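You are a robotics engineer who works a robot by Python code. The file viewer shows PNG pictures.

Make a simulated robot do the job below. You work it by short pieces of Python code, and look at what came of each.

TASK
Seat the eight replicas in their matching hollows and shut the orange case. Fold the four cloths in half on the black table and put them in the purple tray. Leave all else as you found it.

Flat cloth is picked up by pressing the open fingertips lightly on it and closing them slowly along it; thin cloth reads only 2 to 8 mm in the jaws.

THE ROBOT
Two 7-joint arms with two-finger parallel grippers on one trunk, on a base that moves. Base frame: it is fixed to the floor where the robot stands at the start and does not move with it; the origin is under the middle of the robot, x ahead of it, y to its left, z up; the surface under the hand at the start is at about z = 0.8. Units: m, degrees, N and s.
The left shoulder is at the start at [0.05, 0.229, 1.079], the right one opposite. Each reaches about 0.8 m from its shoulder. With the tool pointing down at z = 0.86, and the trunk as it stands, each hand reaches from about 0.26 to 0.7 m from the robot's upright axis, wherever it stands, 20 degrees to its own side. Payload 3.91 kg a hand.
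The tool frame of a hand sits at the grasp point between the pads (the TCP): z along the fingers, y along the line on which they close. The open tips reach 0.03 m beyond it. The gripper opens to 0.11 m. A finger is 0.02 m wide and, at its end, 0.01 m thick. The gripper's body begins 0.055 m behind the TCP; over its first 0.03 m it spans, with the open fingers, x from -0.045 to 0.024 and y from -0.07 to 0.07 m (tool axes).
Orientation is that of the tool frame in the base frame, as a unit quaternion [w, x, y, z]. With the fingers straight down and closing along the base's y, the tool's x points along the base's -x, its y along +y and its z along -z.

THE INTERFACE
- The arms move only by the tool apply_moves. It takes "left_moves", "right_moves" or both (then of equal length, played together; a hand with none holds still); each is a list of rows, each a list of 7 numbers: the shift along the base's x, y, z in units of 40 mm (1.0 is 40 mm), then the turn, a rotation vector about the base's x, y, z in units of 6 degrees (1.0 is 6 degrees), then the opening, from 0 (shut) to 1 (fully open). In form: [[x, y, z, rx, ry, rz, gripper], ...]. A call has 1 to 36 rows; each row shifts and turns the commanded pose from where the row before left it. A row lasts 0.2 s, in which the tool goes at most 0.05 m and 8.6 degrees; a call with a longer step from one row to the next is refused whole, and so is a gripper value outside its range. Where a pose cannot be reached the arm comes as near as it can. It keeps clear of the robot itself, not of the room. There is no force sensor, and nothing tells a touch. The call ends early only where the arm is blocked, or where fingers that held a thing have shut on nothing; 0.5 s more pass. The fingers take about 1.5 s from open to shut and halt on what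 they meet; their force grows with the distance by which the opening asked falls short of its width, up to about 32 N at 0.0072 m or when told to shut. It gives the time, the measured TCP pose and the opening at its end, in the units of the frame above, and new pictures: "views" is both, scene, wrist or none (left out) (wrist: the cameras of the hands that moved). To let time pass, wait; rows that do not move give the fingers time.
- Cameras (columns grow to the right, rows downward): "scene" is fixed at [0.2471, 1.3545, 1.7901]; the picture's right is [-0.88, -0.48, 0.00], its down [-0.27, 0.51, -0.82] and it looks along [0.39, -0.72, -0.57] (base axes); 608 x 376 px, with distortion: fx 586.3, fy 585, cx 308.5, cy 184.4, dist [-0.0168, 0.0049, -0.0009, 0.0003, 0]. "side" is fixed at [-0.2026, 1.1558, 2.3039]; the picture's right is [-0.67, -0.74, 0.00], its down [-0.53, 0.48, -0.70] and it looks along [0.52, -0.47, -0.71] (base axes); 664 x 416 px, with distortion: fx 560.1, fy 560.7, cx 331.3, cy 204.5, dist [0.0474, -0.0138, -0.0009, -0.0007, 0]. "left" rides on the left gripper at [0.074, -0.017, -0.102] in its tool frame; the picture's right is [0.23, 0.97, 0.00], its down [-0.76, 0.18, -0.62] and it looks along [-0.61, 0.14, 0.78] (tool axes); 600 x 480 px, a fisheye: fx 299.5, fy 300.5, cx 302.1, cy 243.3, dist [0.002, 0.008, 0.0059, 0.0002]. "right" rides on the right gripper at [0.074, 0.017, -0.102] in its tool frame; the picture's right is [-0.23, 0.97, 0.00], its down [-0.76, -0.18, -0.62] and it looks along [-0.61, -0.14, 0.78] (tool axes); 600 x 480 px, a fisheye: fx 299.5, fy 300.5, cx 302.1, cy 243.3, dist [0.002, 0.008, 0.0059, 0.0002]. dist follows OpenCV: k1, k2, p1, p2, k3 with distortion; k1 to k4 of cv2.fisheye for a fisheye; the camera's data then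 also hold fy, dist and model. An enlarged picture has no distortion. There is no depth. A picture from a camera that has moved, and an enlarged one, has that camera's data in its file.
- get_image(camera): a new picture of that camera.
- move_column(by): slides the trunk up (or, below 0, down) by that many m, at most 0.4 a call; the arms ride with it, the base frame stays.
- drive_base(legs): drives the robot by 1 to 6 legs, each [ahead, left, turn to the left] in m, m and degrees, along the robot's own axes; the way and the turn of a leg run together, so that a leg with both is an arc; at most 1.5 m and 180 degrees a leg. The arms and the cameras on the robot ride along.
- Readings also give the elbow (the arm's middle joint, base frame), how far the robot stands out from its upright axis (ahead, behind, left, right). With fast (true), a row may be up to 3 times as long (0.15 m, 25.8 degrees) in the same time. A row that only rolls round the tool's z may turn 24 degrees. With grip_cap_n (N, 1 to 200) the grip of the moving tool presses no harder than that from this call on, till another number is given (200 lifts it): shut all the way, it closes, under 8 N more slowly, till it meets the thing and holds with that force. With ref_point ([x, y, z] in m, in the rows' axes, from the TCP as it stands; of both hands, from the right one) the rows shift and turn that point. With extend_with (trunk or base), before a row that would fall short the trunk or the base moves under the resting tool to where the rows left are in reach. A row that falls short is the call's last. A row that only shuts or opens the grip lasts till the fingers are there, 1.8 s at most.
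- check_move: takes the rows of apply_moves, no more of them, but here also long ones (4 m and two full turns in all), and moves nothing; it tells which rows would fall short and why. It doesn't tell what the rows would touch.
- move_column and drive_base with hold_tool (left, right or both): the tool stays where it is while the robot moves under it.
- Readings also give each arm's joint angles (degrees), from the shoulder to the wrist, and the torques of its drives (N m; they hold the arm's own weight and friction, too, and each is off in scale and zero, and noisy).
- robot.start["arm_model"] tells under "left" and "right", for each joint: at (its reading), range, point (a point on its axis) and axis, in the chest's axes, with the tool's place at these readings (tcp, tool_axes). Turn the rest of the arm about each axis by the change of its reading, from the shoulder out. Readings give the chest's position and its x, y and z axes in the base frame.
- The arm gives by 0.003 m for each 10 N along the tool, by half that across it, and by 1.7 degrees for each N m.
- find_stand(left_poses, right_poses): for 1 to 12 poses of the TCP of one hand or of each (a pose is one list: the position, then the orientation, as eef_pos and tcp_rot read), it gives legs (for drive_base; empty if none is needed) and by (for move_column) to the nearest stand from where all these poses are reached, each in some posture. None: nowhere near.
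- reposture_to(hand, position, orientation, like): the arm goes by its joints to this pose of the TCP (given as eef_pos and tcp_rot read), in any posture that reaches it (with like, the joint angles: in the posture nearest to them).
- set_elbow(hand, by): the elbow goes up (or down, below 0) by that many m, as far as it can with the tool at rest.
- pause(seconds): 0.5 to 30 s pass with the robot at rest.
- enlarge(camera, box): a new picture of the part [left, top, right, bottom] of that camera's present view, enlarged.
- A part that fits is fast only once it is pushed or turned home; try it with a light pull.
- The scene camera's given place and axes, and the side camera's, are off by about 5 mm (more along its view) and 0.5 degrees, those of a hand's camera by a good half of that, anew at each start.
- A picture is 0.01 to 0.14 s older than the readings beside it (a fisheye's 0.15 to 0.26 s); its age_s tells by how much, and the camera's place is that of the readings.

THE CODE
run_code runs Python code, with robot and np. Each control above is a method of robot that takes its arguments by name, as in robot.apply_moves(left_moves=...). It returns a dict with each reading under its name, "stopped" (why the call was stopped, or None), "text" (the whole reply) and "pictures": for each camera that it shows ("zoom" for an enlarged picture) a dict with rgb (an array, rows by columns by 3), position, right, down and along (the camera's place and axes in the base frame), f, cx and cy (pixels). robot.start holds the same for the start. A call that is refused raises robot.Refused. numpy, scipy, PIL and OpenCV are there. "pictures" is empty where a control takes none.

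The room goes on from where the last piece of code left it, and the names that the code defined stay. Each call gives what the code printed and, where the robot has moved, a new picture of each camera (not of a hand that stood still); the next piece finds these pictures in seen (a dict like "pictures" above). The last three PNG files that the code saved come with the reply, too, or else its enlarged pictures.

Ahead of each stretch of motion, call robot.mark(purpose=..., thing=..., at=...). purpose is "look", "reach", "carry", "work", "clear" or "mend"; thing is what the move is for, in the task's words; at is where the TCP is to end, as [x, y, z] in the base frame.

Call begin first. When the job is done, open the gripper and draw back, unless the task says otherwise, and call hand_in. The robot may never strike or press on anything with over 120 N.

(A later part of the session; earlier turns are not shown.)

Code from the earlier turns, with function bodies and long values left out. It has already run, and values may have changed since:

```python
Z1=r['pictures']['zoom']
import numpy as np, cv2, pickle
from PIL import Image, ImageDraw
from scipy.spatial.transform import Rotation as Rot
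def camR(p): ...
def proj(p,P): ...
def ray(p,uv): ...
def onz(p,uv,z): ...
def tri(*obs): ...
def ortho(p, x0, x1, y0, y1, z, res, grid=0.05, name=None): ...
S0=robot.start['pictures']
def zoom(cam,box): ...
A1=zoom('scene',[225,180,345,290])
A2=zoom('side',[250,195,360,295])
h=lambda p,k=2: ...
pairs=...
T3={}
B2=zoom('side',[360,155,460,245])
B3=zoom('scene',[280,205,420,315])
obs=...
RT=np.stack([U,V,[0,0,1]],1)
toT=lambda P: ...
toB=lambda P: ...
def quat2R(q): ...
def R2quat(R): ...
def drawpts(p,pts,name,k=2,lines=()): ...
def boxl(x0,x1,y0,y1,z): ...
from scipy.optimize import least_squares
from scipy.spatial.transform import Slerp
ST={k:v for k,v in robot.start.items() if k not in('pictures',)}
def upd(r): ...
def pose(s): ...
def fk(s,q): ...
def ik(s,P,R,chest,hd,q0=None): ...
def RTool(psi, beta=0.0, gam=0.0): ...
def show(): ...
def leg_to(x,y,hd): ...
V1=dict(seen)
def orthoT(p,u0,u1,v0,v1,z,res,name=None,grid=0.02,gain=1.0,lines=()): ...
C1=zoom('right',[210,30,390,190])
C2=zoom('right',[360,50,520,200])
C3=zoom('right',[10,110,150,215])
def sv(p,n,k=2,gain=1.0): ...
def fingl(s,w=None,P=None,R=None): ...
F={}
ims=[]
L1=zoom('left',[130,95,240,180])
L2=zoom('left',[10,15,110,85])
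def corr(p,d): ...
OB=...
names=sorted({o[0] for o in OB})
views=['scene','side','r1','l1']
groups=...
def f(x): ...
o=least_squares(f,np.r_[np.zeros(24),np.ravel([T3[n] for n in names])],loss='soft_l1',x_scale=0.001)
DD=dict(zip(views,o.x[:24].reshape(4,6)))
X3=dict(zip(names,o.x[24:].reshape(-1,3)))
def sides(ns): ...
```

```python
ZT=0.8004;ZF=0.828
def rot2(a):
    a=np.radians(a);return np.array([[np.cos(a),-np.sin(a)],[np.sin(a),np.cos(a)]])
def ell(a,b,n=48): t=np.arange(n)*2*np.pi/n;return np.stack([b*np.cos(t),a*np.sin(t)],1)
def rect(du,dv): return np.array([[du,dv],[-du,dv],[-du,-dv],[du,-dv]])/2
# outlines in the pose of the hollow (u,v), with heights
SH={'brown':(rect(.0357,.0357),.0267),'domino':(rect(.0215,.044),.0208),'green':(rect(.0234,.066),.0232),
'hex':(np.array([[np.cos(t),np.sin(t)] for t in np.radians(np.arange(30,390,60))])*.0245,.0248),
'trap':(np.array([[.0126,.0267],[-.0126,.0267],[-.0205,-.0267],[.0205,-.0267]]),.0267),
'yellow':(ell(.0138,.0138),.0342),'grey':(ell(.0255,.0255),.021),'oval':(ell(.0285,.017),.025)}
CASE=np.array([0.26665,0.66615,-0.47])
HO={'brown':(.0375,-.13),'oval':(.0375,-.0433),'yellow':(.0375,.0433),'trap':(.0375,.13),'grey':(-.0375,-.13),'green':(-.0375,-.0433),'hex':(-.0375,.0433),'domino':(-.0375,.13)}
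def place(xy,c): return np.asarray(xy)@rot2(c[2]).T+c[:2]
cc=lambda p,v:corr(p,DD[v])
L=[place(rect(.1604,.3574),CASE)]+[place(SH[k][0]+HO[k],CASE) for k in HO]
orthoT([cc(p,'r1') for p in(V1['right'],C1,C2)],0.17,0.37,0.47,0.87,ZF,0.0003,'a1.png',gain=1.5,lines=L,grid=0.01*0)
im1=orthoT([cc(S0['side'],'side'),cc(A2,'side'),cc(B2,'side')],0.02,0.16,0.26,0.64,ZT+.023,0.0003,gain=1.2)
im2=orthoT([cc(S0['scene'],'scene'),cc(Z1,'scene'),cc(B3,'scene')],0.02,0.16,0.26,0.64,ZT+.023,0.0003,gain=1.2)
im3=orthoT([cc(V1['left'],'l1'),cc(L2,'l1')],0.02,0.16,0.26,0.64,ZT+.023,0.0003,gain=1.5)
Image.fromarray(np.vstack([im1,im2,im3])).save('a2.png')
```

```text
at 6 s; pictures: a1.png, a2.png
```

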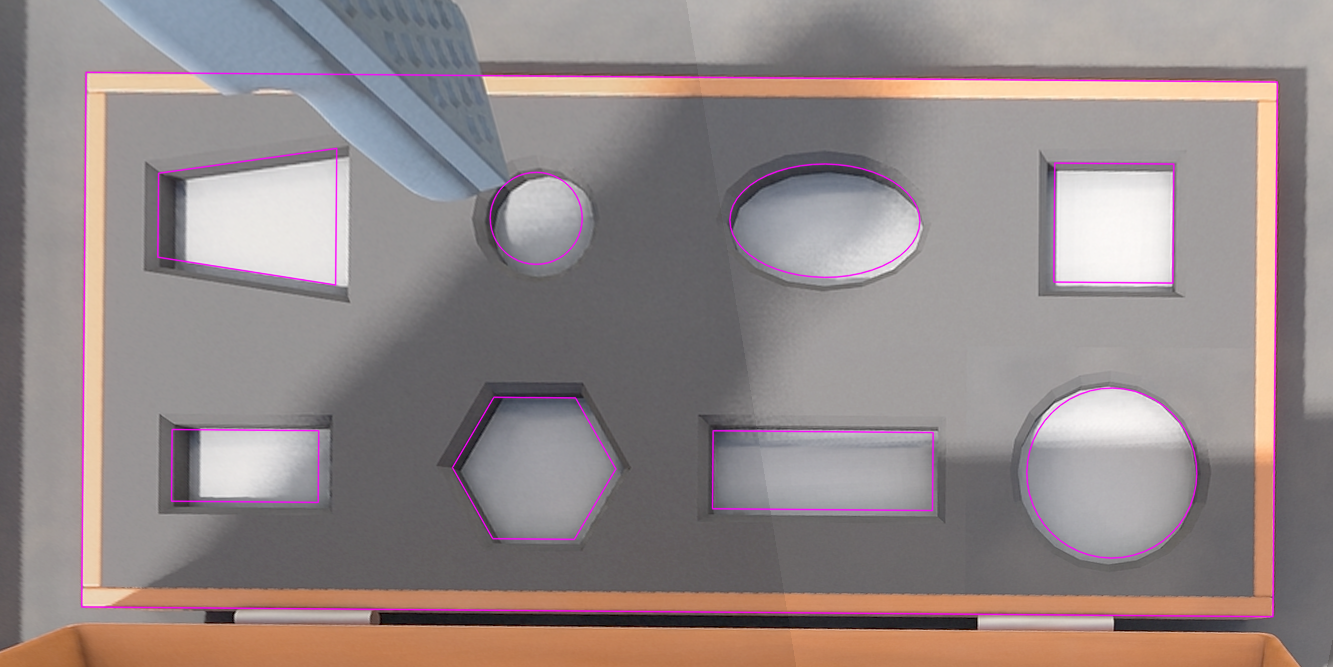

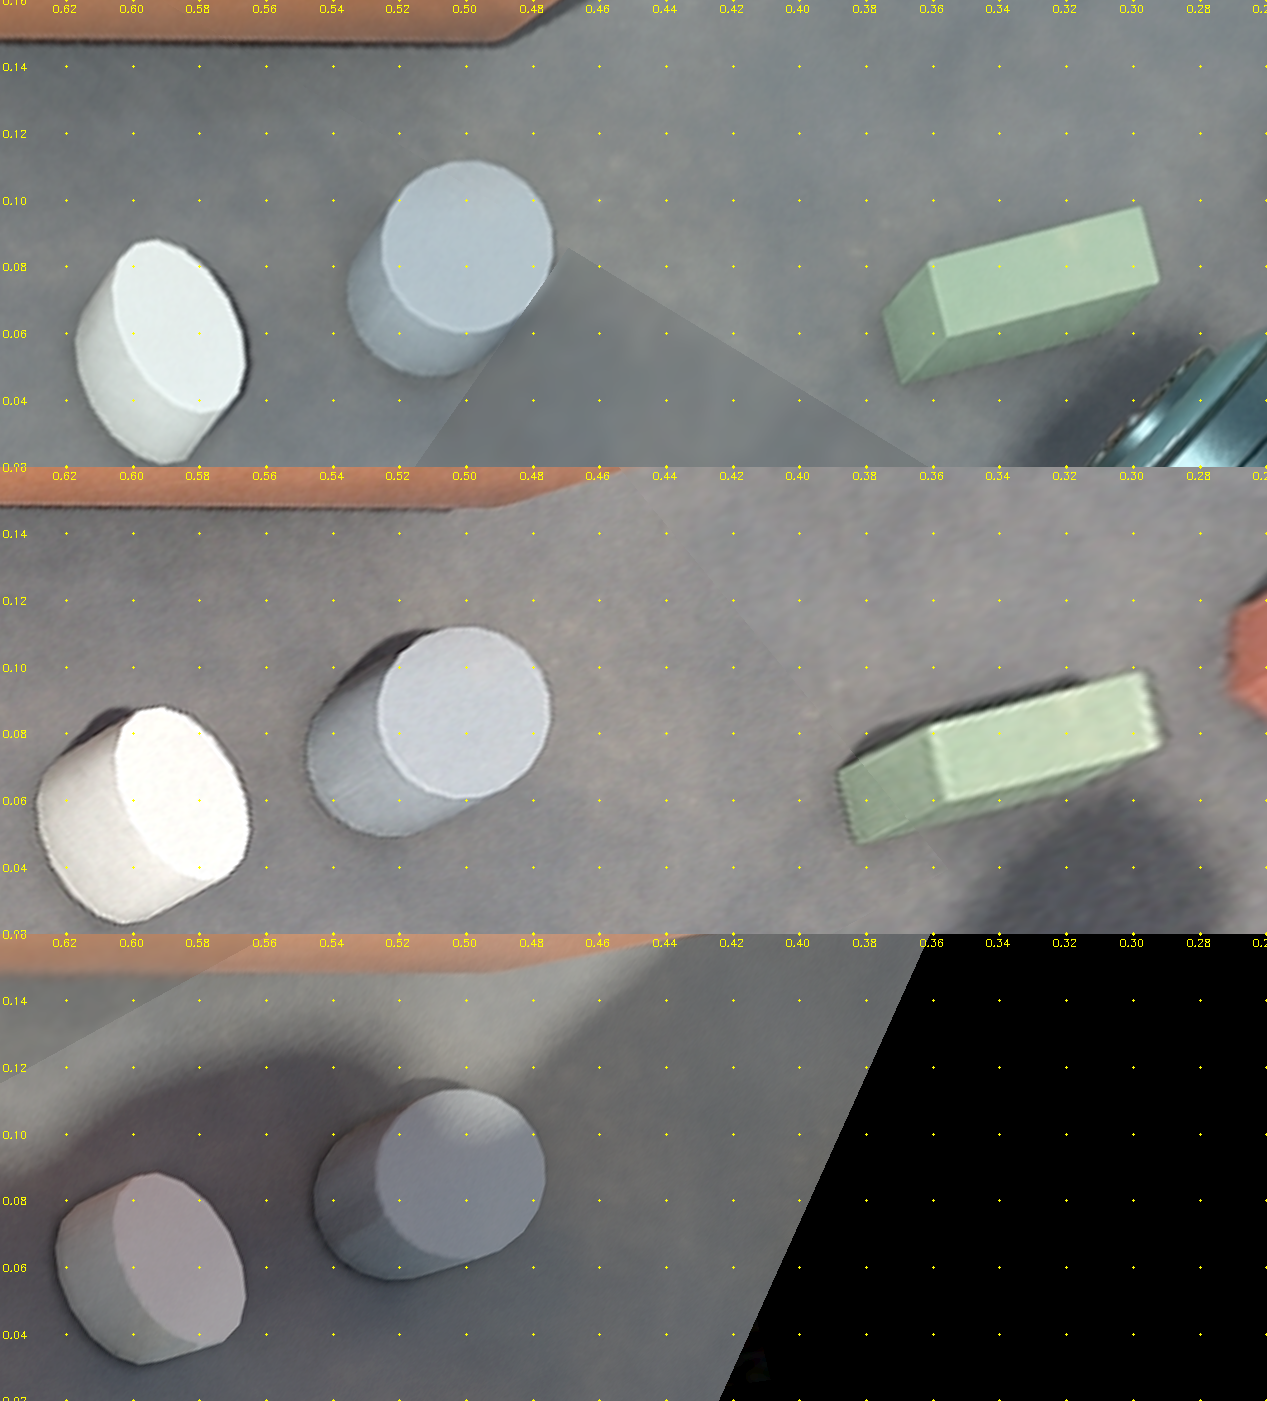

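```python
for n in('hnd1','hnd2','lidL','lidL2','lidbot'):
    a,b=pairs[n];print(n,toT(tri((cc(A1,'scene'),h(a)),(cc(A2,'side'),h(b)))[0]))
for n in('lidR','lidR2'):
    ob=obs[n];print(n,toT(tri((cc(ob[0][0],'scene'),h(ob[0][1])),(cc(ob[1][0],'side'),h(ob[1][1])))[0]))
HO={'brown':(.037,-.1297),'oval':(.037,-.0432),'yellow':(.037,.0432),'trap':(.037,.1297),'grey':(-.037,-.1297),'green':(-.037,-.0432),'hex':(-.037,.0432),'domino':(-.037,.1297)}
SH['green']=(rect(.023,.065),.0232);SH['grey']=(ell(.0257,.0257),.0225);SH['oval']=(ell(.0275,.0172),.0235)
# pose on the table: u, v, turn against the hollow's pose
PC={'brown':[.3336,.1127,-30.],'domino':[.3212,.3218,-122.2],'hex':[.1173,.2188,-1.5],'green':[.0787,.3267,14.2],'grey':[.0862,.4995,0],'oval':[.0625,.586,-66.],'yellow':[.1302,.7514,0],'trap':[.122,.8358,-8.5]}
def smooth_path(W,rad=0.05,n=400):
    # W: list of (P,R,opening); corners are rounded
    P=np.array([w[0] for w in W],float);m=len(W)
    ang=[np.linalg.norm(Rot.from_matrix(W[i+1][1]@W[i][1].T).as_rotvec()) for i in range(m-1)]
    Ls=np.array([max(np.linalg.norm(P[i+1]-P[i]),ang[i]*0.27,abs(W[i+1][2]-W[i][2])*0.02,1e-5) for i in range(m-1)]);S=np.r_[0,np.cumsum(Ls)]
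    s=np.linspace(0,S[-1],n);sl=Slerp(S,Rot.from_matrix([w[1] for w in W]))
    lin=lambda t:np.r_[[np.interp(t,S,P[:,k]) for k in range(3)],np.interp(t,S,[w[2] for w in W])]
    X=np.array([lin(t) for t in s]);Rs=sl(s).as_matrix()
    for i in range(1,m-1):
        r=min(rad if np.isscalar(rad) else rad[i-1],Ls[i-1]*.5,Ls[i]*.5)
        if r<=0: continue
        a,b,c=lin(S[i]-r),lin(S[i]),lin(S[i]+r);Rb=W[i][1]
        ra=Rot.from_matrix(sl(S[i]-r).as_matrix()@Rb.T).as_rotvec();rc=Rot.from_matrix(sl(min(S[i]+r,S[-1])).as_matrix()@Rb.T).as_rotvec()
        for j in np.where(abs(s-S[i])<r)[0]:
            t=(s[j]-S[i]+r)/(2*r);X[j]=(1-t)**2*a+2*t*(1-t)*b+t*t*c;Rs[j]=Rot.from_rotvec((1-t)**2*ra+t*t*rc).as_matrix()@Rb
    return s,X,Rs
def timing(L,v,acc=0.012,vend=0.004,N=None):
    g=np.linspace(0,L,600);vv=np.minimum(v,np.minimum(np.sqrt(min(v,0.006)**2+2*acc*g),np.sqrt(min(v,vend)**2+2*acc*0.6*(L-g))))
    t=np.r_[0,np.cumsum(np.diff(g)/(.5*(vv[1:]+vv[:-1])))];N=N or max(1,int(np.ceil(t[-1])))
    return np.interp(np.linspace(0,t[-1],N+1),t,g)
GO={'left':1.0,'right':1.0}
def plan(s,W,v=0.034,rad=0.05,N=None,start=None,**kw):
    P,R=pose(s) if start is None else start;W=[(P,R,GO[s])]+[(np.asarray(w[0],float),w[1],w[2]) for w in W]
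    g,X,Rs=smooth_path(W,rad);ss=timing(g[-1],v,N=N,**kw)
    Xq=np.stack([np.interp(ss,g,X[:,k]) for k in range(4)],1);Rq=Slerp(g,Rot.from_matrix(Rs))(np.clip(ss,0,g[-1])).as_matrix()
    return Xq,Rq
def rows_of(pl):
    Xq,Rq=pl
    return [[float(a) for a in np.r_[(Xq[i+1,:3]-Xq[i,:3])/.04,Rot.from_matrix(Rq[i+1]@Rq[i].T).as_rotvec(degrees=True)/6,np.clip(Xq[i+1,3],0,1)]] for i in range(len(Xq)-1)]
def boxp(x0,x1,y0,y1,z0,z1,d=0.008):
    a=[np.linspace(l,u,max(2,int((u-l)/d)+2)) for l,u in((x0,x1),(y0,y1),(z0,z1))];G=np.stack(np.meshgrid(*a,indexing='ij'),-1);m=np.ones(G.shape[:3],bool);m[1:-1,1:-1,1:-1]=False;return G[m]
def cylp(r,z0,z1): return np.array([[r*np.cos(t),r*np.sin(t),z] for t in np.arange(0,6.28,.3) for z in np.linspace(z0,z1,6)])
def handp(s,w):
    yc=.017 if s=='right' else -.017;y=w/2
    return np.vstack([boxp(-.01,.01,y,y+.011,0,.03),boxp(-.01,.01,-y-.011,-y,0,.03),boxp(-.013,.013,y,y+.017,-.06,0),boxp(-.013,.013,-y-.017,-y,-.06,0),boxp(-.025,.025,-.064,.064,-.12,-.055),boxp(-.046,-.02,-.025,.025,-.122,-.074),cylp(.042,-.16,-.12),cylp(.05,-.22,-.16),boxp(.06,.102,yc-.018,yc+.018,-.133,-.092)])
def dbox(Q,lo,hi):
    d=np.maximum(np.array(lo)-Q,Q-np.array(hi));return np.linalg.norm(np.maximum(d,0),axis=1)+np.minimum(d.max(1),0)
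LID=dict(h=np.array([0.1835,0.829]),a=np.radians(19.0),L=0.171,t=0.032,v0=0.488,v1=0.849)
def dlid(T):
    a=LID['a'];e1=np.array([-np.sin(a),np.cos(a)]);e2=np.array([-np.cos(a),-np.sin(a)]);q=T[:,[0,2]]-LID['h']
    Q=np.stack([q@e1,q@e2,T[:,1]],1);L,t,v0,v1=LID['L'],LID['t'],LID['v0'],LID['v1']
    return np.min([dbox(Q,[0,t-.006,v0],[L,t,v1]),dbox(Q,[0,0,v0],[.008,t,v1]),dbox(Q,[L-.008,0,v0],[L,t,v1]),dbox(Q,[0,0,v0],[L,t,v0+.006]),dbox(Q,[0,0,v1-.006],[L,t,v1]),dbox(Q,[L,.004,.63],[L+.022,.022,.71])],0)
def clear(s,pl,arm=True,lid=True):
    Xq,Rq=pl;q=np.array(ST[s+'_joint angles']);out=[]
    for X,R in zip(Xq,Rq):
        T=toT(handp(s,max(X[3]*.11,0.0))@R.T+X[:3]);dl=dlid(T).min() if lid else 9;da=9;e=0
        if arm:
            q,e,pts=ik(s,X[:3],R,np.array(ST['chest position']),ST['robot x, y, heading'][2],q)
            if lid:
                t=np.linspace(0,1,15)[:,None];da=min((dlid(toT(pts[3]*t+pts[5]*(1-t)))-.045).min(),(dlid(toT(pts[3]*t+pts[1]*(1-t)))-.06).min())
        out.append((dl,da,T[:,2].min(),e))
    out=np.array(out);print('rows',len(Xq)-1,'lid-hand %.3f (row %d) lid-arm %.3f lowest %.4f ik %.1f'%(out[:,0].min(),out[:,0].argmin(),out[:,1].min(),out[:,2].min(),out[:,3].max()),'q',q.round(0))
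def chk(s,pl):
    rw=rows_of(pl);t=robot.check_move(**{s+'_moves':rw[:36]})['text'];print(t[:700])
def run(s,pl,tail=0,**kw):
    rw=rows_of(pl)+[[0]*6+[float(np.clip(pl[0][-1,3],0,1))]]*tail
    for i in range(0,len(rw),36):
        r=upd(robot.apply_moves(**{s+'_moves':rw[i:i+36]},**kw))
        if r['stopped']: print('STOPPED',r['stopped']);break
    GO[s]=rw[-1][6];P,R=pose(s)
    print(s,'err mm',((P-pl[0][-1,:3])@RT*1000).round(1),'deg',(Rot.from_matrix(R@pl[1][-1].T).as_rotvec(degrees=True)@RT).round(2),'T',toT(P),'open',ST[s+'_opening'],'q',ST[s+'_joint angles'],'elb',toT(ST[s+'_elbow']).round(3),'t',ST['time_s'])
    return r
pl=plan('right',[(toB([.3212,.33,.98]),RTool(150),.6),(toB([.3212,.3218,.895]),RTool(147.8),.5)])
clear('right',pl);chk('right',pl)
```

```text
hnd1 [0.1133 0.7037 1.0026]
hnd2 [0.106  0.6333 0.9992]
lidL [0.1298 0.8474 0.989 ]
lidL2 [0.1027 0.8449 0.9735]
lidbot [0.1526 0.8435 0.8204]
lidR [0.1305 0.4908 0.9843]
lidR2 [0.0991 0.4905 0.9733]
rows 14 lid-hand 0.113 (row 0) lid-arm 0.225 lowest 0.8650 ik 0.0 q [  75.   66.  -92.   89.  -96.   74. -108.]
every row is in reach
at 6 s; pictures: scene, side
```

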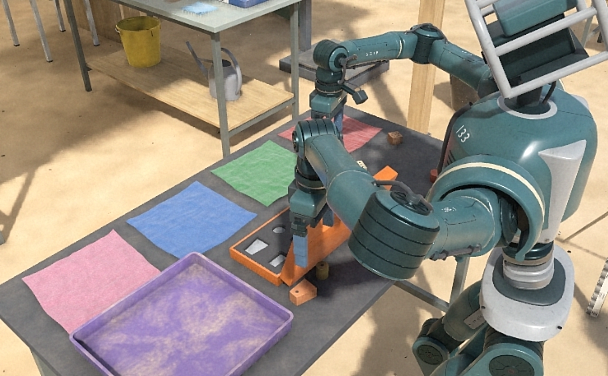

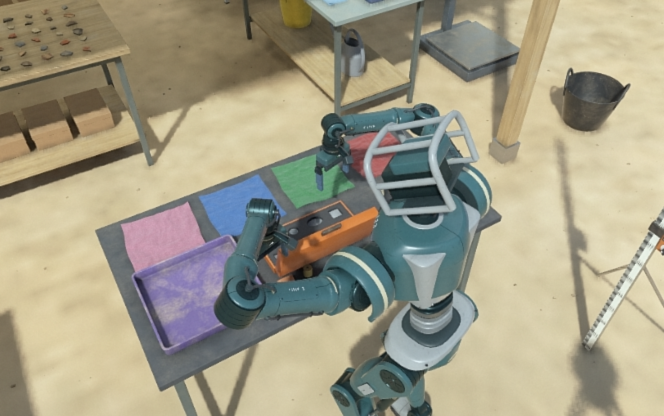

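```python
show()
robot.mark(purpose='reach',thing='the cream oblong replica',at=list(toB([.3212,.3218,.875])))
pl=plan('right',[(toB([.3212,.33,.98]),RTool(150),.55),(toB([.3212,.3218,.875]),RTool(147.8),.45)])
run('right',pl)
def zat(s,Pw,half=45,base=None):
    p=base or robot.get_image(camera=s)['pictures'][s];uv=proj(p,Pw);c=(uv.min(0)+uv.max(0))/2;hf=max(half,(uv.max(0)-uv.min(0)).max()/2+6);H,W=p['rgb'].shape[:2]
    return zoom(s,[int(max(0,c[0]-hf)),int(max(0,c[1]-hf)),int(min(W,c[0]+hf)),int(min(H,c[1]+hf))])
def prism(k,c,z0):
    xy=place(SH[k][0],np.array(c,float));n=len(xy)
    return toB(np.c_[xy,np.full(n,z0)]),toB(np.c_[xy,np.full(n,z0+SH[k][1])])
cl=lambda a:np.vstack([a,a[:1]])
b,t=prism('domino',PC['domino'],ZT);D1=zat('right',np.vstack([b,t]),60)
drawpts(D1,[],'a1.png',2,[cl(b),cl(t)])
```

```text
left T [0.009  0.9336 1.1187] psi -164.2 z [ 0.002  0.007 -1.   ] open 0.1099 q [-22.6, 119.8, 35.5, 130.1, -63.1, 79.9, -127.1] elb [-0.239  1.097  1.354]
right T [0.2506 0.576  1.0803] psi -165.0 z [ 0.003 -0.003 -1.   ] open 0.1099 q [93.9, 36.2, -83.9, 99.3, -85.7, 97.9, -116.2] elb [0.173 0.289 1.228]
base [0.3179, 0.3441, 4.1] [-0.2323  0.5854] chest [0.3189, 0.3472, 1.2083] t 5.9 stopped None
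right err mm [0.7 0.6 0. ] deg [0.02 0.11 0.07] T [0.3219 0.3224 0.875 ] open 0.0508 q [72.4, 64.3, -92.1, 86.7, -96.8, 71.6, -108.9] elb [0.089 0.159 1.162] t 9.1
at 9 s; pictures: scene, right, side, a1.png
```

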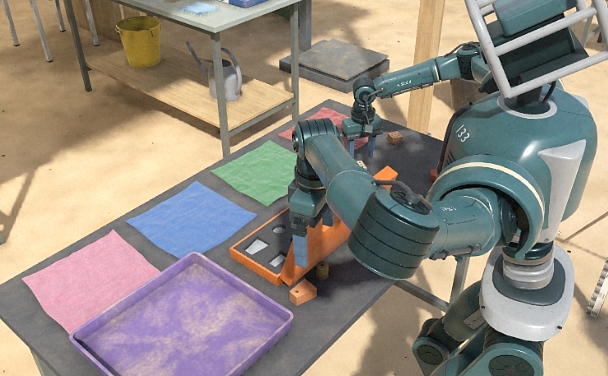

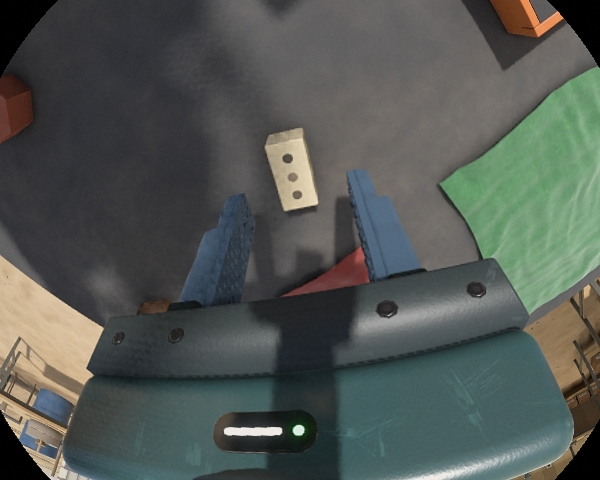

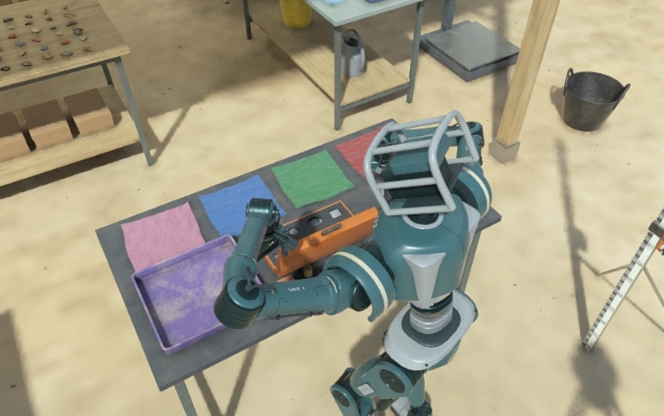

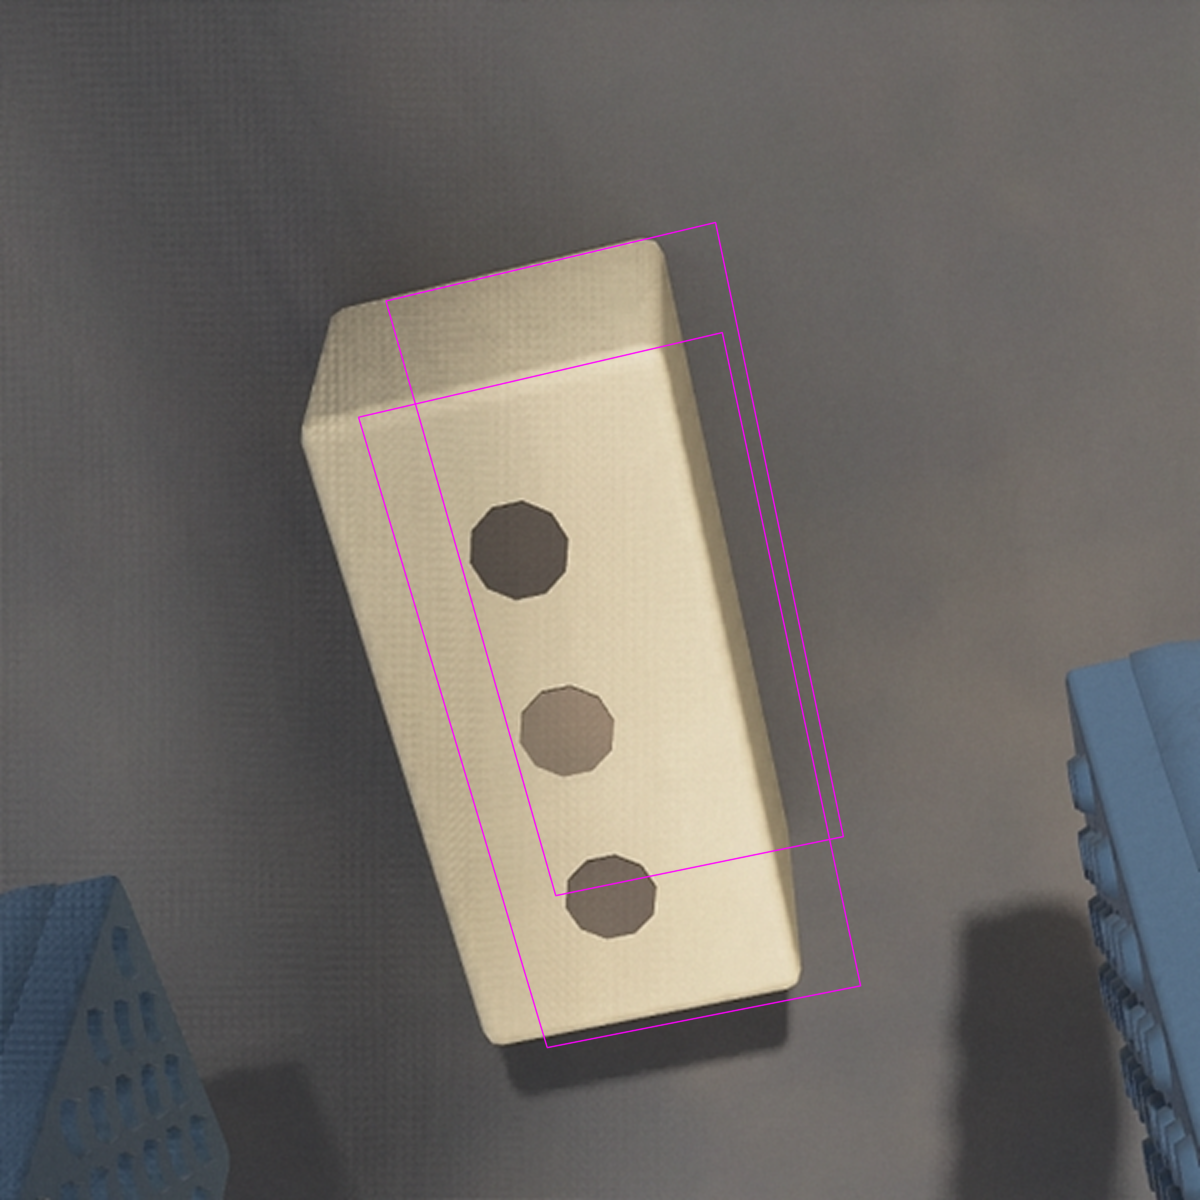

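```python
from scipy.ndimage import map_coordinates, gaussian_filter
def fit_edges(cams,fn,x0,sig,ranges=(60,25,10,5),maskfn=None,minG=2.0,scale=None):
    cams=cams if isinstance(cams,list) else [cams]
    x=np.array(x0,float);x0=x.copy();sig=np.array(sig,float)
    IM=[gaussian_filter(c['rgb'].astype(float),(1,1,0)) for c in cams];MK=[maskfn(c) if maskfn else None for c in cams]
    for rg in ranges:
        data=[];P,Tn=fn(x)
        for c,im,mk in zip(cams,IM,MK):
            H,W=im.shape[:2];uv=proj(c,P);tt=proj(c,P+Tn*1e-4)-uv;tt/=np.linalg.norm(tt,axis=1,keepdims=True)+1e-12;nn=np.c_[-tt[:,1],tt[:,0]]
            ok=(uv[:,0]>4)&(uv[:,0]<W-5)&(uv[:,1]>4)&(uv[:,1]<H-5)
            if c.get('model')!='fisheye': ok&=((P-c['position'])@c['along'])>0
            k=np.arange(-rg,rg+.1,.5);S=uv[:,None]+nn[:,None]*k[None,:,None]
            pr=sum(np.stack([map_coordinates(im[...,ch],[S[...,1]+tt[:,1:2]*j,S[...,0]+tt[:,0:1]*j],order=1,mode='nearest') for ch in range(3)],-1) for j in(-2,0,2))/3
            g=np.linalg.norm(np.gradient(pr,.5,axis=1),axis=2)
            if mk is not None:
                mm=map_coordinates(mk.astype(float),[S[...,1],S[...,0]],order=0,mode='nearest')>0;g[mm]=0;ok&=~mm[:,len(k)//2]
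            j=(np.minimum(g,25+g*.05)*np.exp(-.5*(k/(rg*.8))**2)).argmax(1);ii=np.arange(len(P));ok&=(g[ii,j]>minG)&(j>0)&(j<len(k)-1)
            data.append((c,ok,S[ii,j],nn))
        def f(y):
            P,_=fn(y);return np.concatenate([((proj(c,P)-m)*nn).sum(1)[ok] for c,ok,m,nn in data]+[(y-x0)/sig])
        o=least_squares(f,x,loss='cauchy',f_scale=max(1.,rg/8),x_scale=np.minimum(sig,1e-3 if scale is None else scale));x=o.x
    r=o.fun[:-len(x)];print('fit n',len(r),'inl %.2f'%np.mean(abs(r)<1.5),'med %.2f'%np.median(abs(r)))
    return x
def segs(Ls,d=0.0015,trim=0.0):
    P=[];T=[]
    for a,b,n in Ls:
        t=(np.arange(n)+.5)/n;L=np.linalg.norm(b-a);tr=min(trim/L,.3) if L>0.012 else 0;t=tr+t*(1-2*tr);P.append(a+np.outer(t,b-a));T.append(np.tile((b-a)/L,(n,1)))
    return np.vstack(P),np.vstack(T)
def fingermask(c):
    a=c['rgb'].astype(float);m=(a[...,2]>1.28*a[...,0]+2)&(a[...,2]>a[...,1]*1.05)
    m=cv2.morphologyEx(m.astype(np.uint8),cv2.MORPH_OPEN,np.ones((3,3)));return cv2.dilate(m,np.ones((11,11)))>0
def piece_fn(k,cam,tf,x0,bottom=True):
    xy,H=SH[k];n=len(xy)
    def geo(x):
        return tf(np.c_[xy,np.zeros(n)],x),tf(np.c_[xy,np.full(n,H)],x)
    b,t=geo(x0);c=b.mean(0);vis=[]
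    for i in range(n):
        j=(i+1)%n;nr=np.cross(b[j]-b[i],t[i]-b[i]);nr*=np.sign(nr@(b[i]-c));vis.append(nr@(cam['position']-b[i])/np.linalg.norm(nr)>0.002)
    cnt=[max(1,int(np.linalg.norm(b[(i+1)%n]-b[i])/0.0015)) for i in range(n)]
    def fn(x):
        b,t=geo(x);Ls=[]
        for i in range(n):
            j=(i+1)%n
            if not vis[i]: Ls.append((t[i],t[j],cnt[i]))
            elif bottom: Ls.append((b[i],b[j],cnt[i]))
            if vis[i]!=vis[i-1]: Ls.append((b[i],t[i],8))
        return segs(Ls,trim=.002)
    return fn,geo
tfT=lambda Q,x:toB(np.c_[Q[:,:2]@rot2(x[2]).T+x[:2],Q[:,2]+x[3]])
def fit_piece(k,cam,c0,z0=ZT,sz=0.003,name='a1.png',ranges=(45,25,10,5),bottom=True):
    x=np.r_[c0,z0]
    for rg in (ranges,ranges[-2:]):
        fn,geo=piece_fn(k,cam,tfT,x,bottom);x=fit_edges(cam,fn,x,[.01,.01,10 if k not in('grey','yellow') else .01,sz],rg,fingermask,scale=np.array([1e-3,1e-3,1,1e-3]))
    b,t=geo(x)
    if name: drawpts(cam,[],name,1,[cl(b),cl(t)])
    print(k,'fit',x);return x
xd=fit_piece('domino',D1,PC['domino'])
P,R=pose('right');print('in tool',(toB([xd[0],xd[1],xd[3]])-P)@R)
```

```text
fit n 102 inl 0.68 med 0.55
fit n 102 inl 0.78 med 0.59
domino fit [   0.3194    0.3181 -122.8671    0.7983]
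in tool [-0.0003 -0.0049  0.0767]
at 9 s; pictures: a1.png
```

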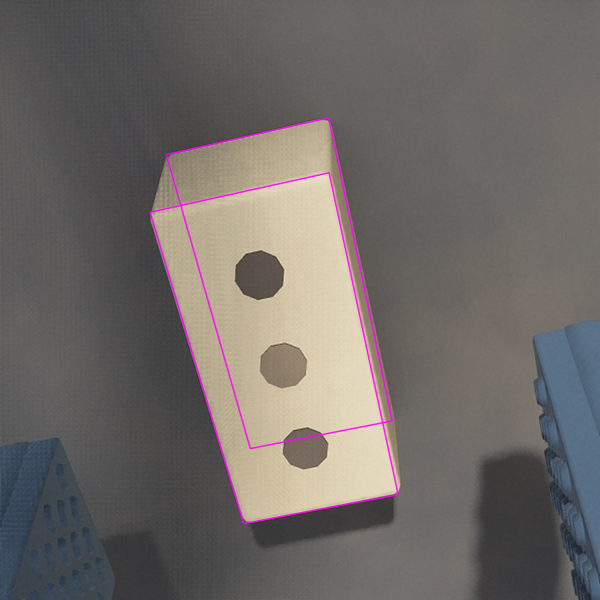

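```python
R=RTool(xd[2]+270);Pg=toB([xd[0],xd[1],0.799+.0095+.03])+R[:,1]*.001
robot.mark(purpose='reach',thing='the cream oblong replica',at=list(Pg))
pl=plan('right',[(Pg+[0,0,.015],R,.4),(Pg,R,.33)],v=0.015)
run('right',pl)
def grip(s,o,cap=None,n=1):
    kw={} if cap is None else dict(grip_cap_n=cap)
    r=upd(robot.apply_moves(**{s+'_moves':[[0]*6+[o]]*n},**kw));GO[s]=o;print('open',ST[s+'_opening'],r['stopped']);return r
grip('right',0.0,18)
P,R=pose('right');b,t=prism('domino',xd[:3],xd[3]);D2=zat('right',np.vstack([b,t]),60)
xg=fit_piece('domino',D2,xd[:3],xd[3]);print('in tool',(toB([xg[0],xg[1],xg[3]])-P)@R)
```

```text
right err mm [-1.  -0.7 -0.7] deg [-0.09  0.13 -0.14] T [0.3189 0.3183 0.8378] open 0.0366 q [68.4, 62.5, -93.1, 83.5, -97.8, 67.0, -108.9] elb [0.092 0.165 1.148] t 10.3
open 0.0211 None
fit n 64 inl 0.88 med 0.34
fit n 64 inl 0.84 med 0.19
domino fit [   0.3194    0.3172 -122.6504    0.8002]
in tool [-0.001  -0.0007  0.0377]
at 12 s; pictures: scene, right, side, a1.png
```

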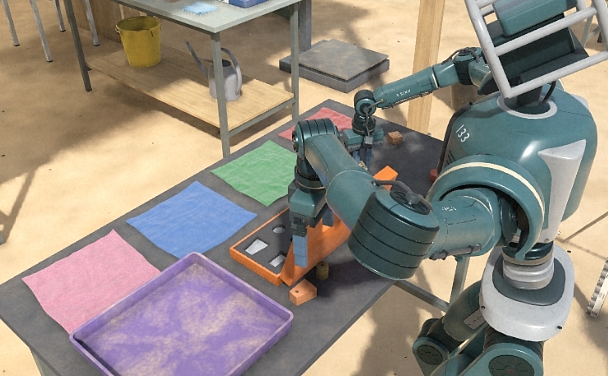

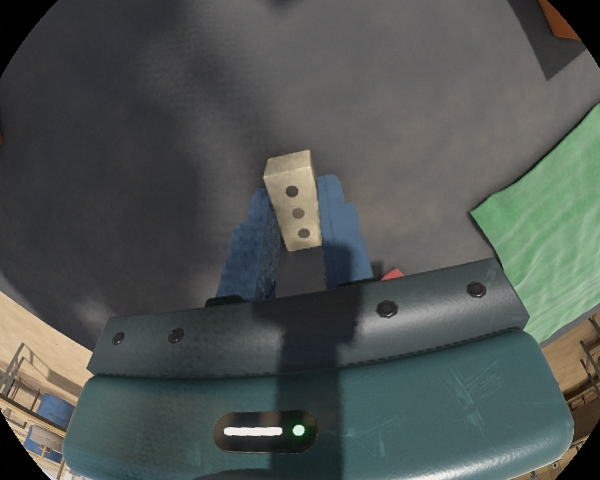

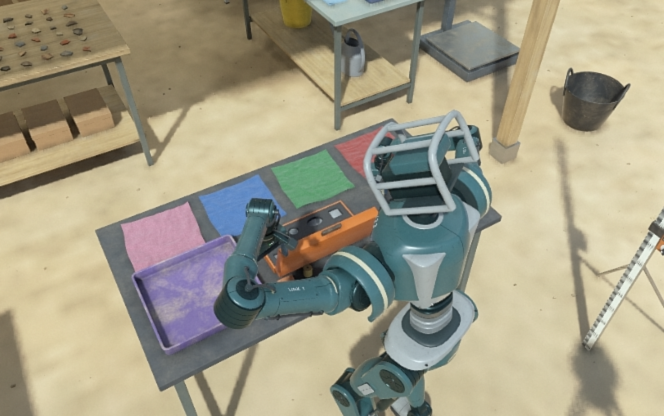

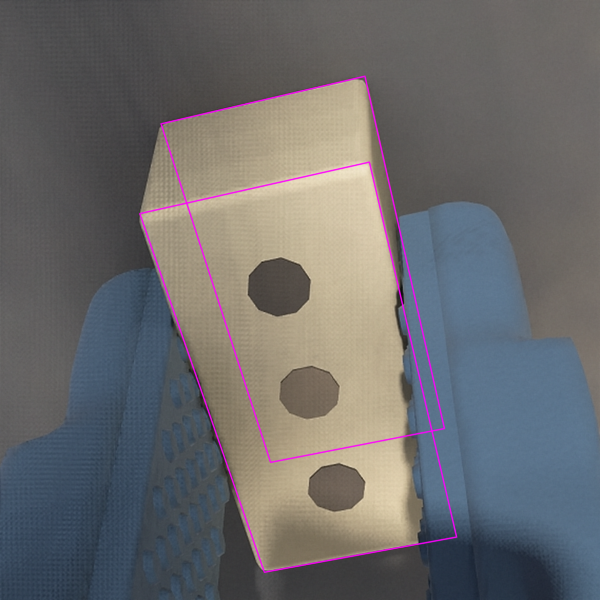

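```python
def M4(P,R): M=np.eye(4);M[:3,:3]=R;M[:3,3]=P;return M
def pieceM(x): return M4(toB([x[0],x[1],x[3]]),RT@Rot.from_euler('z',x[2],degrees=True).as_matrix())
def hol(k,case=None,z=None,turn=0):
    case=CASE if case is None else case
    return np.r_[place(np.array(HO[k]),case),case[2]+turn,ZF if z is None else z]
def toolfor(x,G): M=pieceM(x)@np.linalg.inv(G);return M[:3,3],M[:3,:3]
G=np.linalg.inv(M4(*pose('right')))@pieceM(xg)
Ph,Rh=toolfor(hol('domino',z=ZF+.012,turn=180),G);print(toT(Ph),(RT.T@Rh).round(2))
P,R=pose('right')
pl=plan('right',[(P+[0,0,.075],R,0),(toB([.29,.52,.925]),RTool(100),0),(toB([.25,.78,.925]),Rh,0),(Ph,Rh,0)])
clear('right',pl);chk('right',pl)
Pe,Re=toolfor(hol('domino',z=ZF-.007,turn=180),G);clear('right',plan('right',[(Pe,Re,.3)],start=(Ph,Rh)))
```

```text
[0.2315 0.7971 0.8777] [[ 0.01  1.   -0.  ]
 [ 1.   -0.01  0.  ]
 [ 0.   -0.   -1.  ]]
rows 21 lid-hand 0.028 (row 21) lid-arm 0.064 lowest 0.8079 ik 0.0 q [  73.   -7.  -91.   53. -104.   81.  -13.]
every row is in reach
rows 3 lid-hand 0.020 (row 3) lid-arm 0.052 lowest 0.8287 ik 0.0 q [  71.   -8.  -92.   50. -105.   79.  -14.]
at 12 s; pictures: scene, side
```

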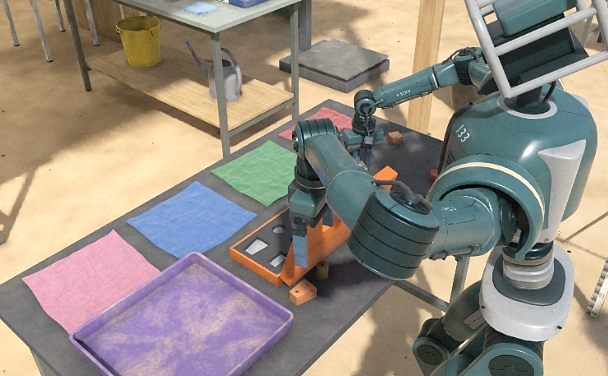

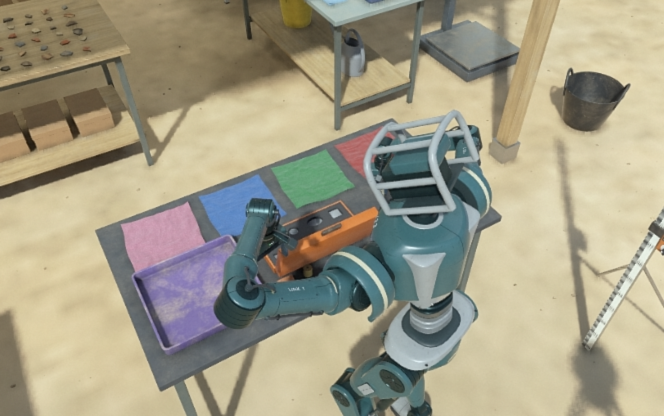

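```python
robot.mark(purpose='carry',thing='the cream oblong replica',at=list(Pe))
run('right',pl)
def case_lines(c):
    z=c[3];Ls=[toB(np.c_[place(rect(a,b),c),np.full(4,z)]) for a,b in((.1604,.3574),(.1484,.3454))]
    for k in HO:
        xy=SH[k][0];n=len(xy);e=np.roll(xy,-1,0)-xy;nr=np.c_[e[:,1],-e[:,0]];nr/=np.linalg.norm(nr,axis=1,keepdims=True);nr*=np.sign((nr*xy).sum(1))[:,None]
        m=nr+np.roll(nr,1,0);m/=(1+(nr*np.roll(nr,1,0)).sum(1))[:,None]
        Ls.append(toB(np.c_[place(xy+m*.004+HO[k],c),np.full(n,z)]))
    return Ls
c0=np.r_[CASE,ZF]
full=robot.get_image(camera='right')['pictures']['right']
E1=zoom('right',[130,20,470,300])
Mp=M4(*pose('right'))@G
def heldl(k,M): xy,H=SH[k];return [cl(np.c_[xy,np.full(len(xy),z)]@M[:3,:3].T+M[:3,3]) for z in(0,H)]
drawpts(E1,[],'a1.png',2,[cl(l) for l in case_lines(c0)]+heldl('domino',Mp))
```

```text
right err mm [ 0.1  0.8 -0.5] deg [-0.3  -0.25  0.2 ] T [0.2317 0.7979 0.8772] open 0.0211 q [73.4, -7.4, -91.3, 52.3, -103.8, 81.0, -13.0] elb [0.142 0.517 1.12 ] t 16.3
at 16 s; pictures: scene, right, side, a1.png
```

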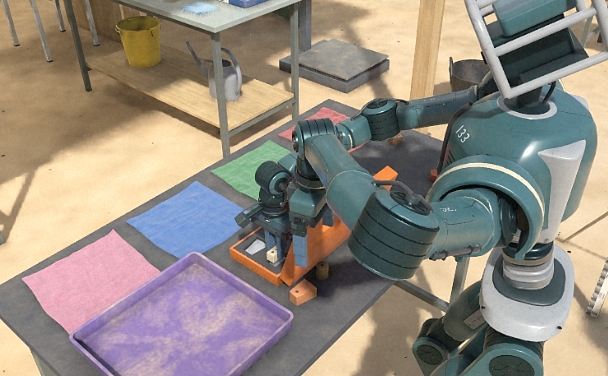

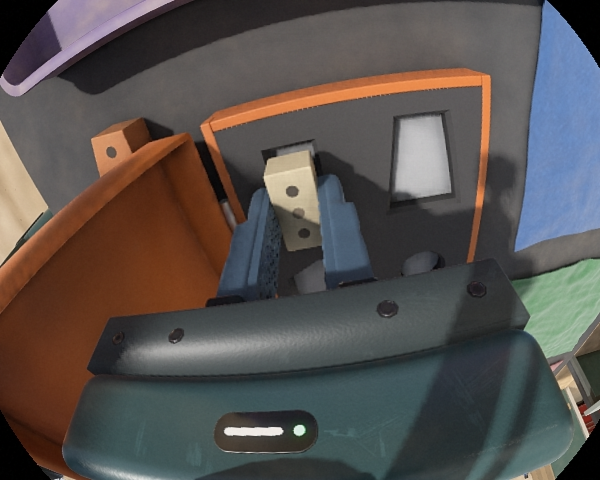

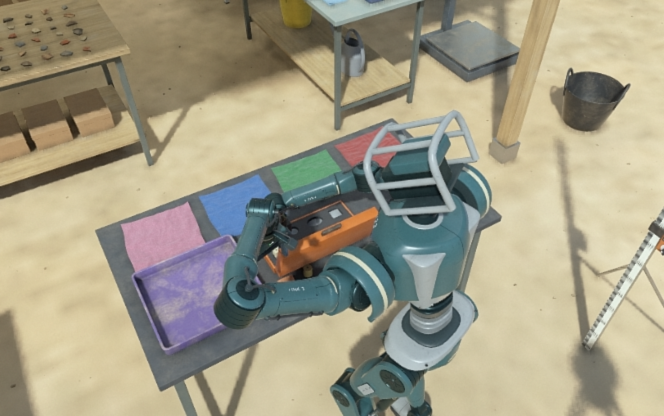

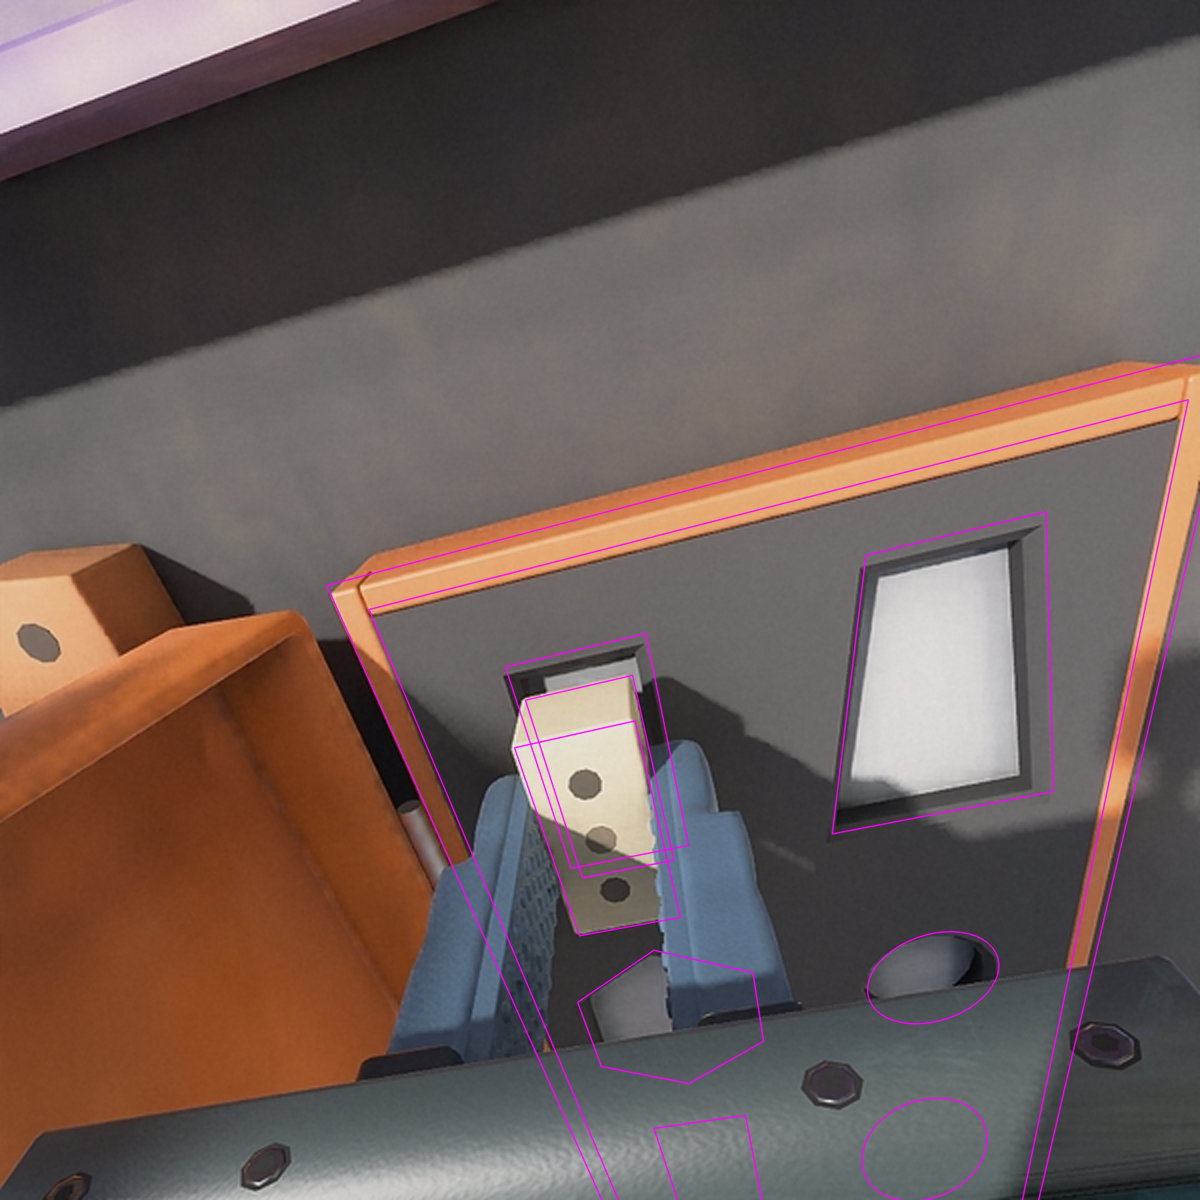

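```python
def bodymask(c,s):
    # what the gripper's body hides: rays below the body's front edge
    P,R=c['tool'];H,W=c['rgb'].shape[:2];yy,xx=np.mgrid[0:H:4,0:W:4];d=ray(c,np.c_[xx.ravel(),yy.ravel()])@R;o=(c['position']-P)@R
    t=(-.053-o[2])/np.where(d[:,2]>1e-3,d[:,2],1e-3);x=o[0]+t*d[:,0];y=o[1]+t*d[:,1]
    m=((x<.024)&(abs(y)<.075))|((d[:,2]<.25)&(d[:,0]<0))
    return cv2.resize(m.reshape(yy.shape).astype(np.uint8),(W,H),interpolation=cv2.INTER_NEAREST)>0
def orange(c,s):
    q=dict(c);a=c['rgb'].astype(float);o=np.clip((a[...,0]-a[...,2])/(a[...,0]+a[...,2]+30)*400,0,70);q['mask']=fingermask(c)|bodymask(c,s);q['rgb']=np.dstack([o]*3);return q
def shots(s,boxes):
    out=[robot.get_image(camera=s)['pictures'][s]]+[zoom(s,b) for b in boxes]
    for c in out: c['tool']=pose(s)
    return out
INR=[.1488,.3458]
def fit_case(s,cams,c0,sz=.003,ranges=(10,6,3)):
    oc=[orange(c,s) for c in cams]
    def fn(x):
        q=toB(np.c_[place(rect(*INR),x),np.full(4,x[3])]);return segs([(q[i],q[(i+1)%4],n) for i,n in enumerate((50,110,50,110))],trim=.004)
    x=fit_edges(oc,fn,c0,[.005,.005,2,sz],ranges,lambda c:c['mask'],minG=6,scale=np.array([1e-3,1e-3,1,1e-3]));print('case',x,'d mm',((x-np.r_[CASE,ZF])*[1000,1000,1,1000]).round(1));return x
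def aimview(s,cam,k,c,G,name='a1.png',turn=0):
    Mp=M4(*pose(s))@G;drawpts(cam,[],name,2,[cl(l) for l in case_lines(c)]+heldl(k,Mp))
    x=hol(k,c[:3],c[3]);p=toT(Mp[:3,3]);Rt=RT.T@Mp[:3,:3];yaw=np.degrees(np.arctan2(Rt[1,0],Rt[0,0]))
    print('piece-hollow mm',((p-x[[0,1,3]])*1000).round(1),'yaw %.1f'%((yaw-x[2]-turn+180)%360-180),'tilt',np.degrees(Rt[:2,2]).round(1))
cams=shots('right',[[190,60,350,240],[350,55,510,270]])
cf=fit_case('right',cams,c0+[-.001,-.002,0,0],ranges=(14,8,4))
E2=zoom('right',[240,100,470,260]);aimview('right',E2,'domino',cf,G,turn=180)
```

```text
fit n 216 inl 1.00 med 0.01
case [ 0.265   0.6636 -0.8733  0.8268] d mm [-1.7 -2.6 -0.4 -1.2]
piece-hollow mm [ 1.1  2.9 12.7] yaw 0.6 tilt [-0.3  0.3]
at 16 s; pictures: a1.png
```

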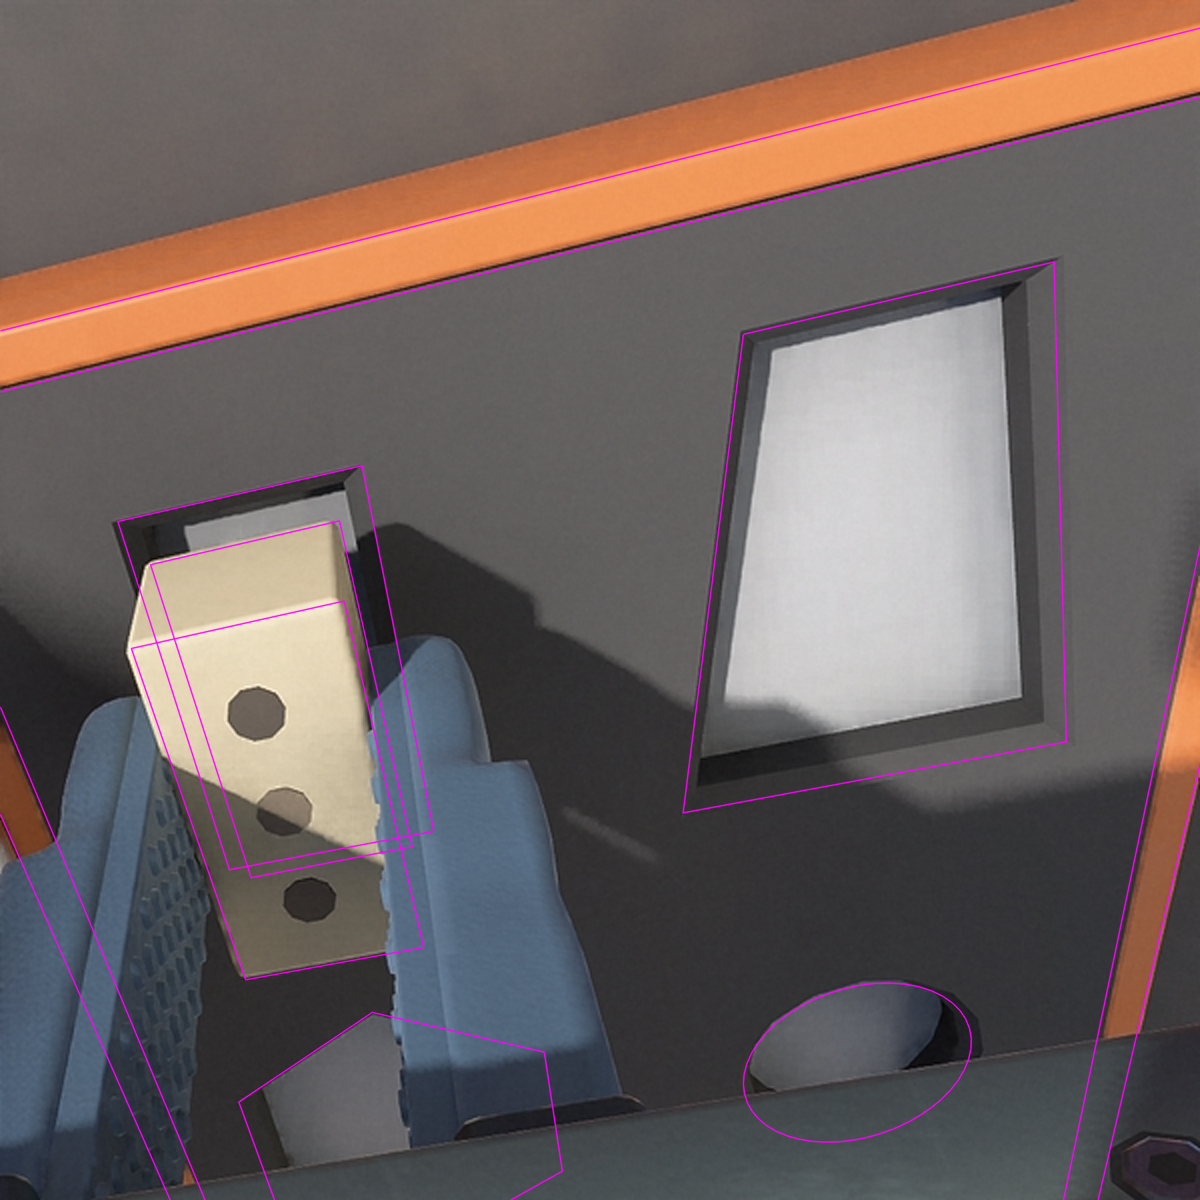

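```python
P1,R1=toolfor(hol('domino',cf[:3],cf[3]+.003,180),G);Pe,Re=toolfor(hol('domino',cf[:3],cf[3]-.0068,180),G)
robot.mark(purpose='carry',thing='the cream oblong replica',at=list(Pe))
pl=plan('right',[(P1,R1,0),(Pe,Re,0)],v=0.004,rad=0.002,vend=.002)
run('right',pl)
cams=shots('right',[[190,60,350,240],[350,55,510,270]])
cf2=fit_case('right',cams,cf)
E2=zoom('right',[230,120,370,260]);aimview('right',E2,'domino',cf2,G,turn=180)
print(ST['right_joint torques'])
```

```text
right err mm [ 0.4 -0.4  2.8] deg [ 0.1  -0.13  0.03] T [0.2311 0.7944 0.8605] open 0.0211 q [71.8, -7.2, -92.0, 51.6, -104.5, 79.1, -12.9] elb [0.141 0.514 1.112] t 17.9
fit n 200 inl 1.00 med 0.01
case [ 0.2653  0.6622 -1.0509  0.8288] d mm [-1.3 -4.  -0.6  0.8]
piece-hollow mm [-0.3  1.  -6. ] yaw 0.2 tilt [-0.1 -0.1]
[13.11, -2.45, 3.63, 0.7, 0.1, -0.18, 0.11]
at 18 s; pictures: scene, right, side, a1.png
```

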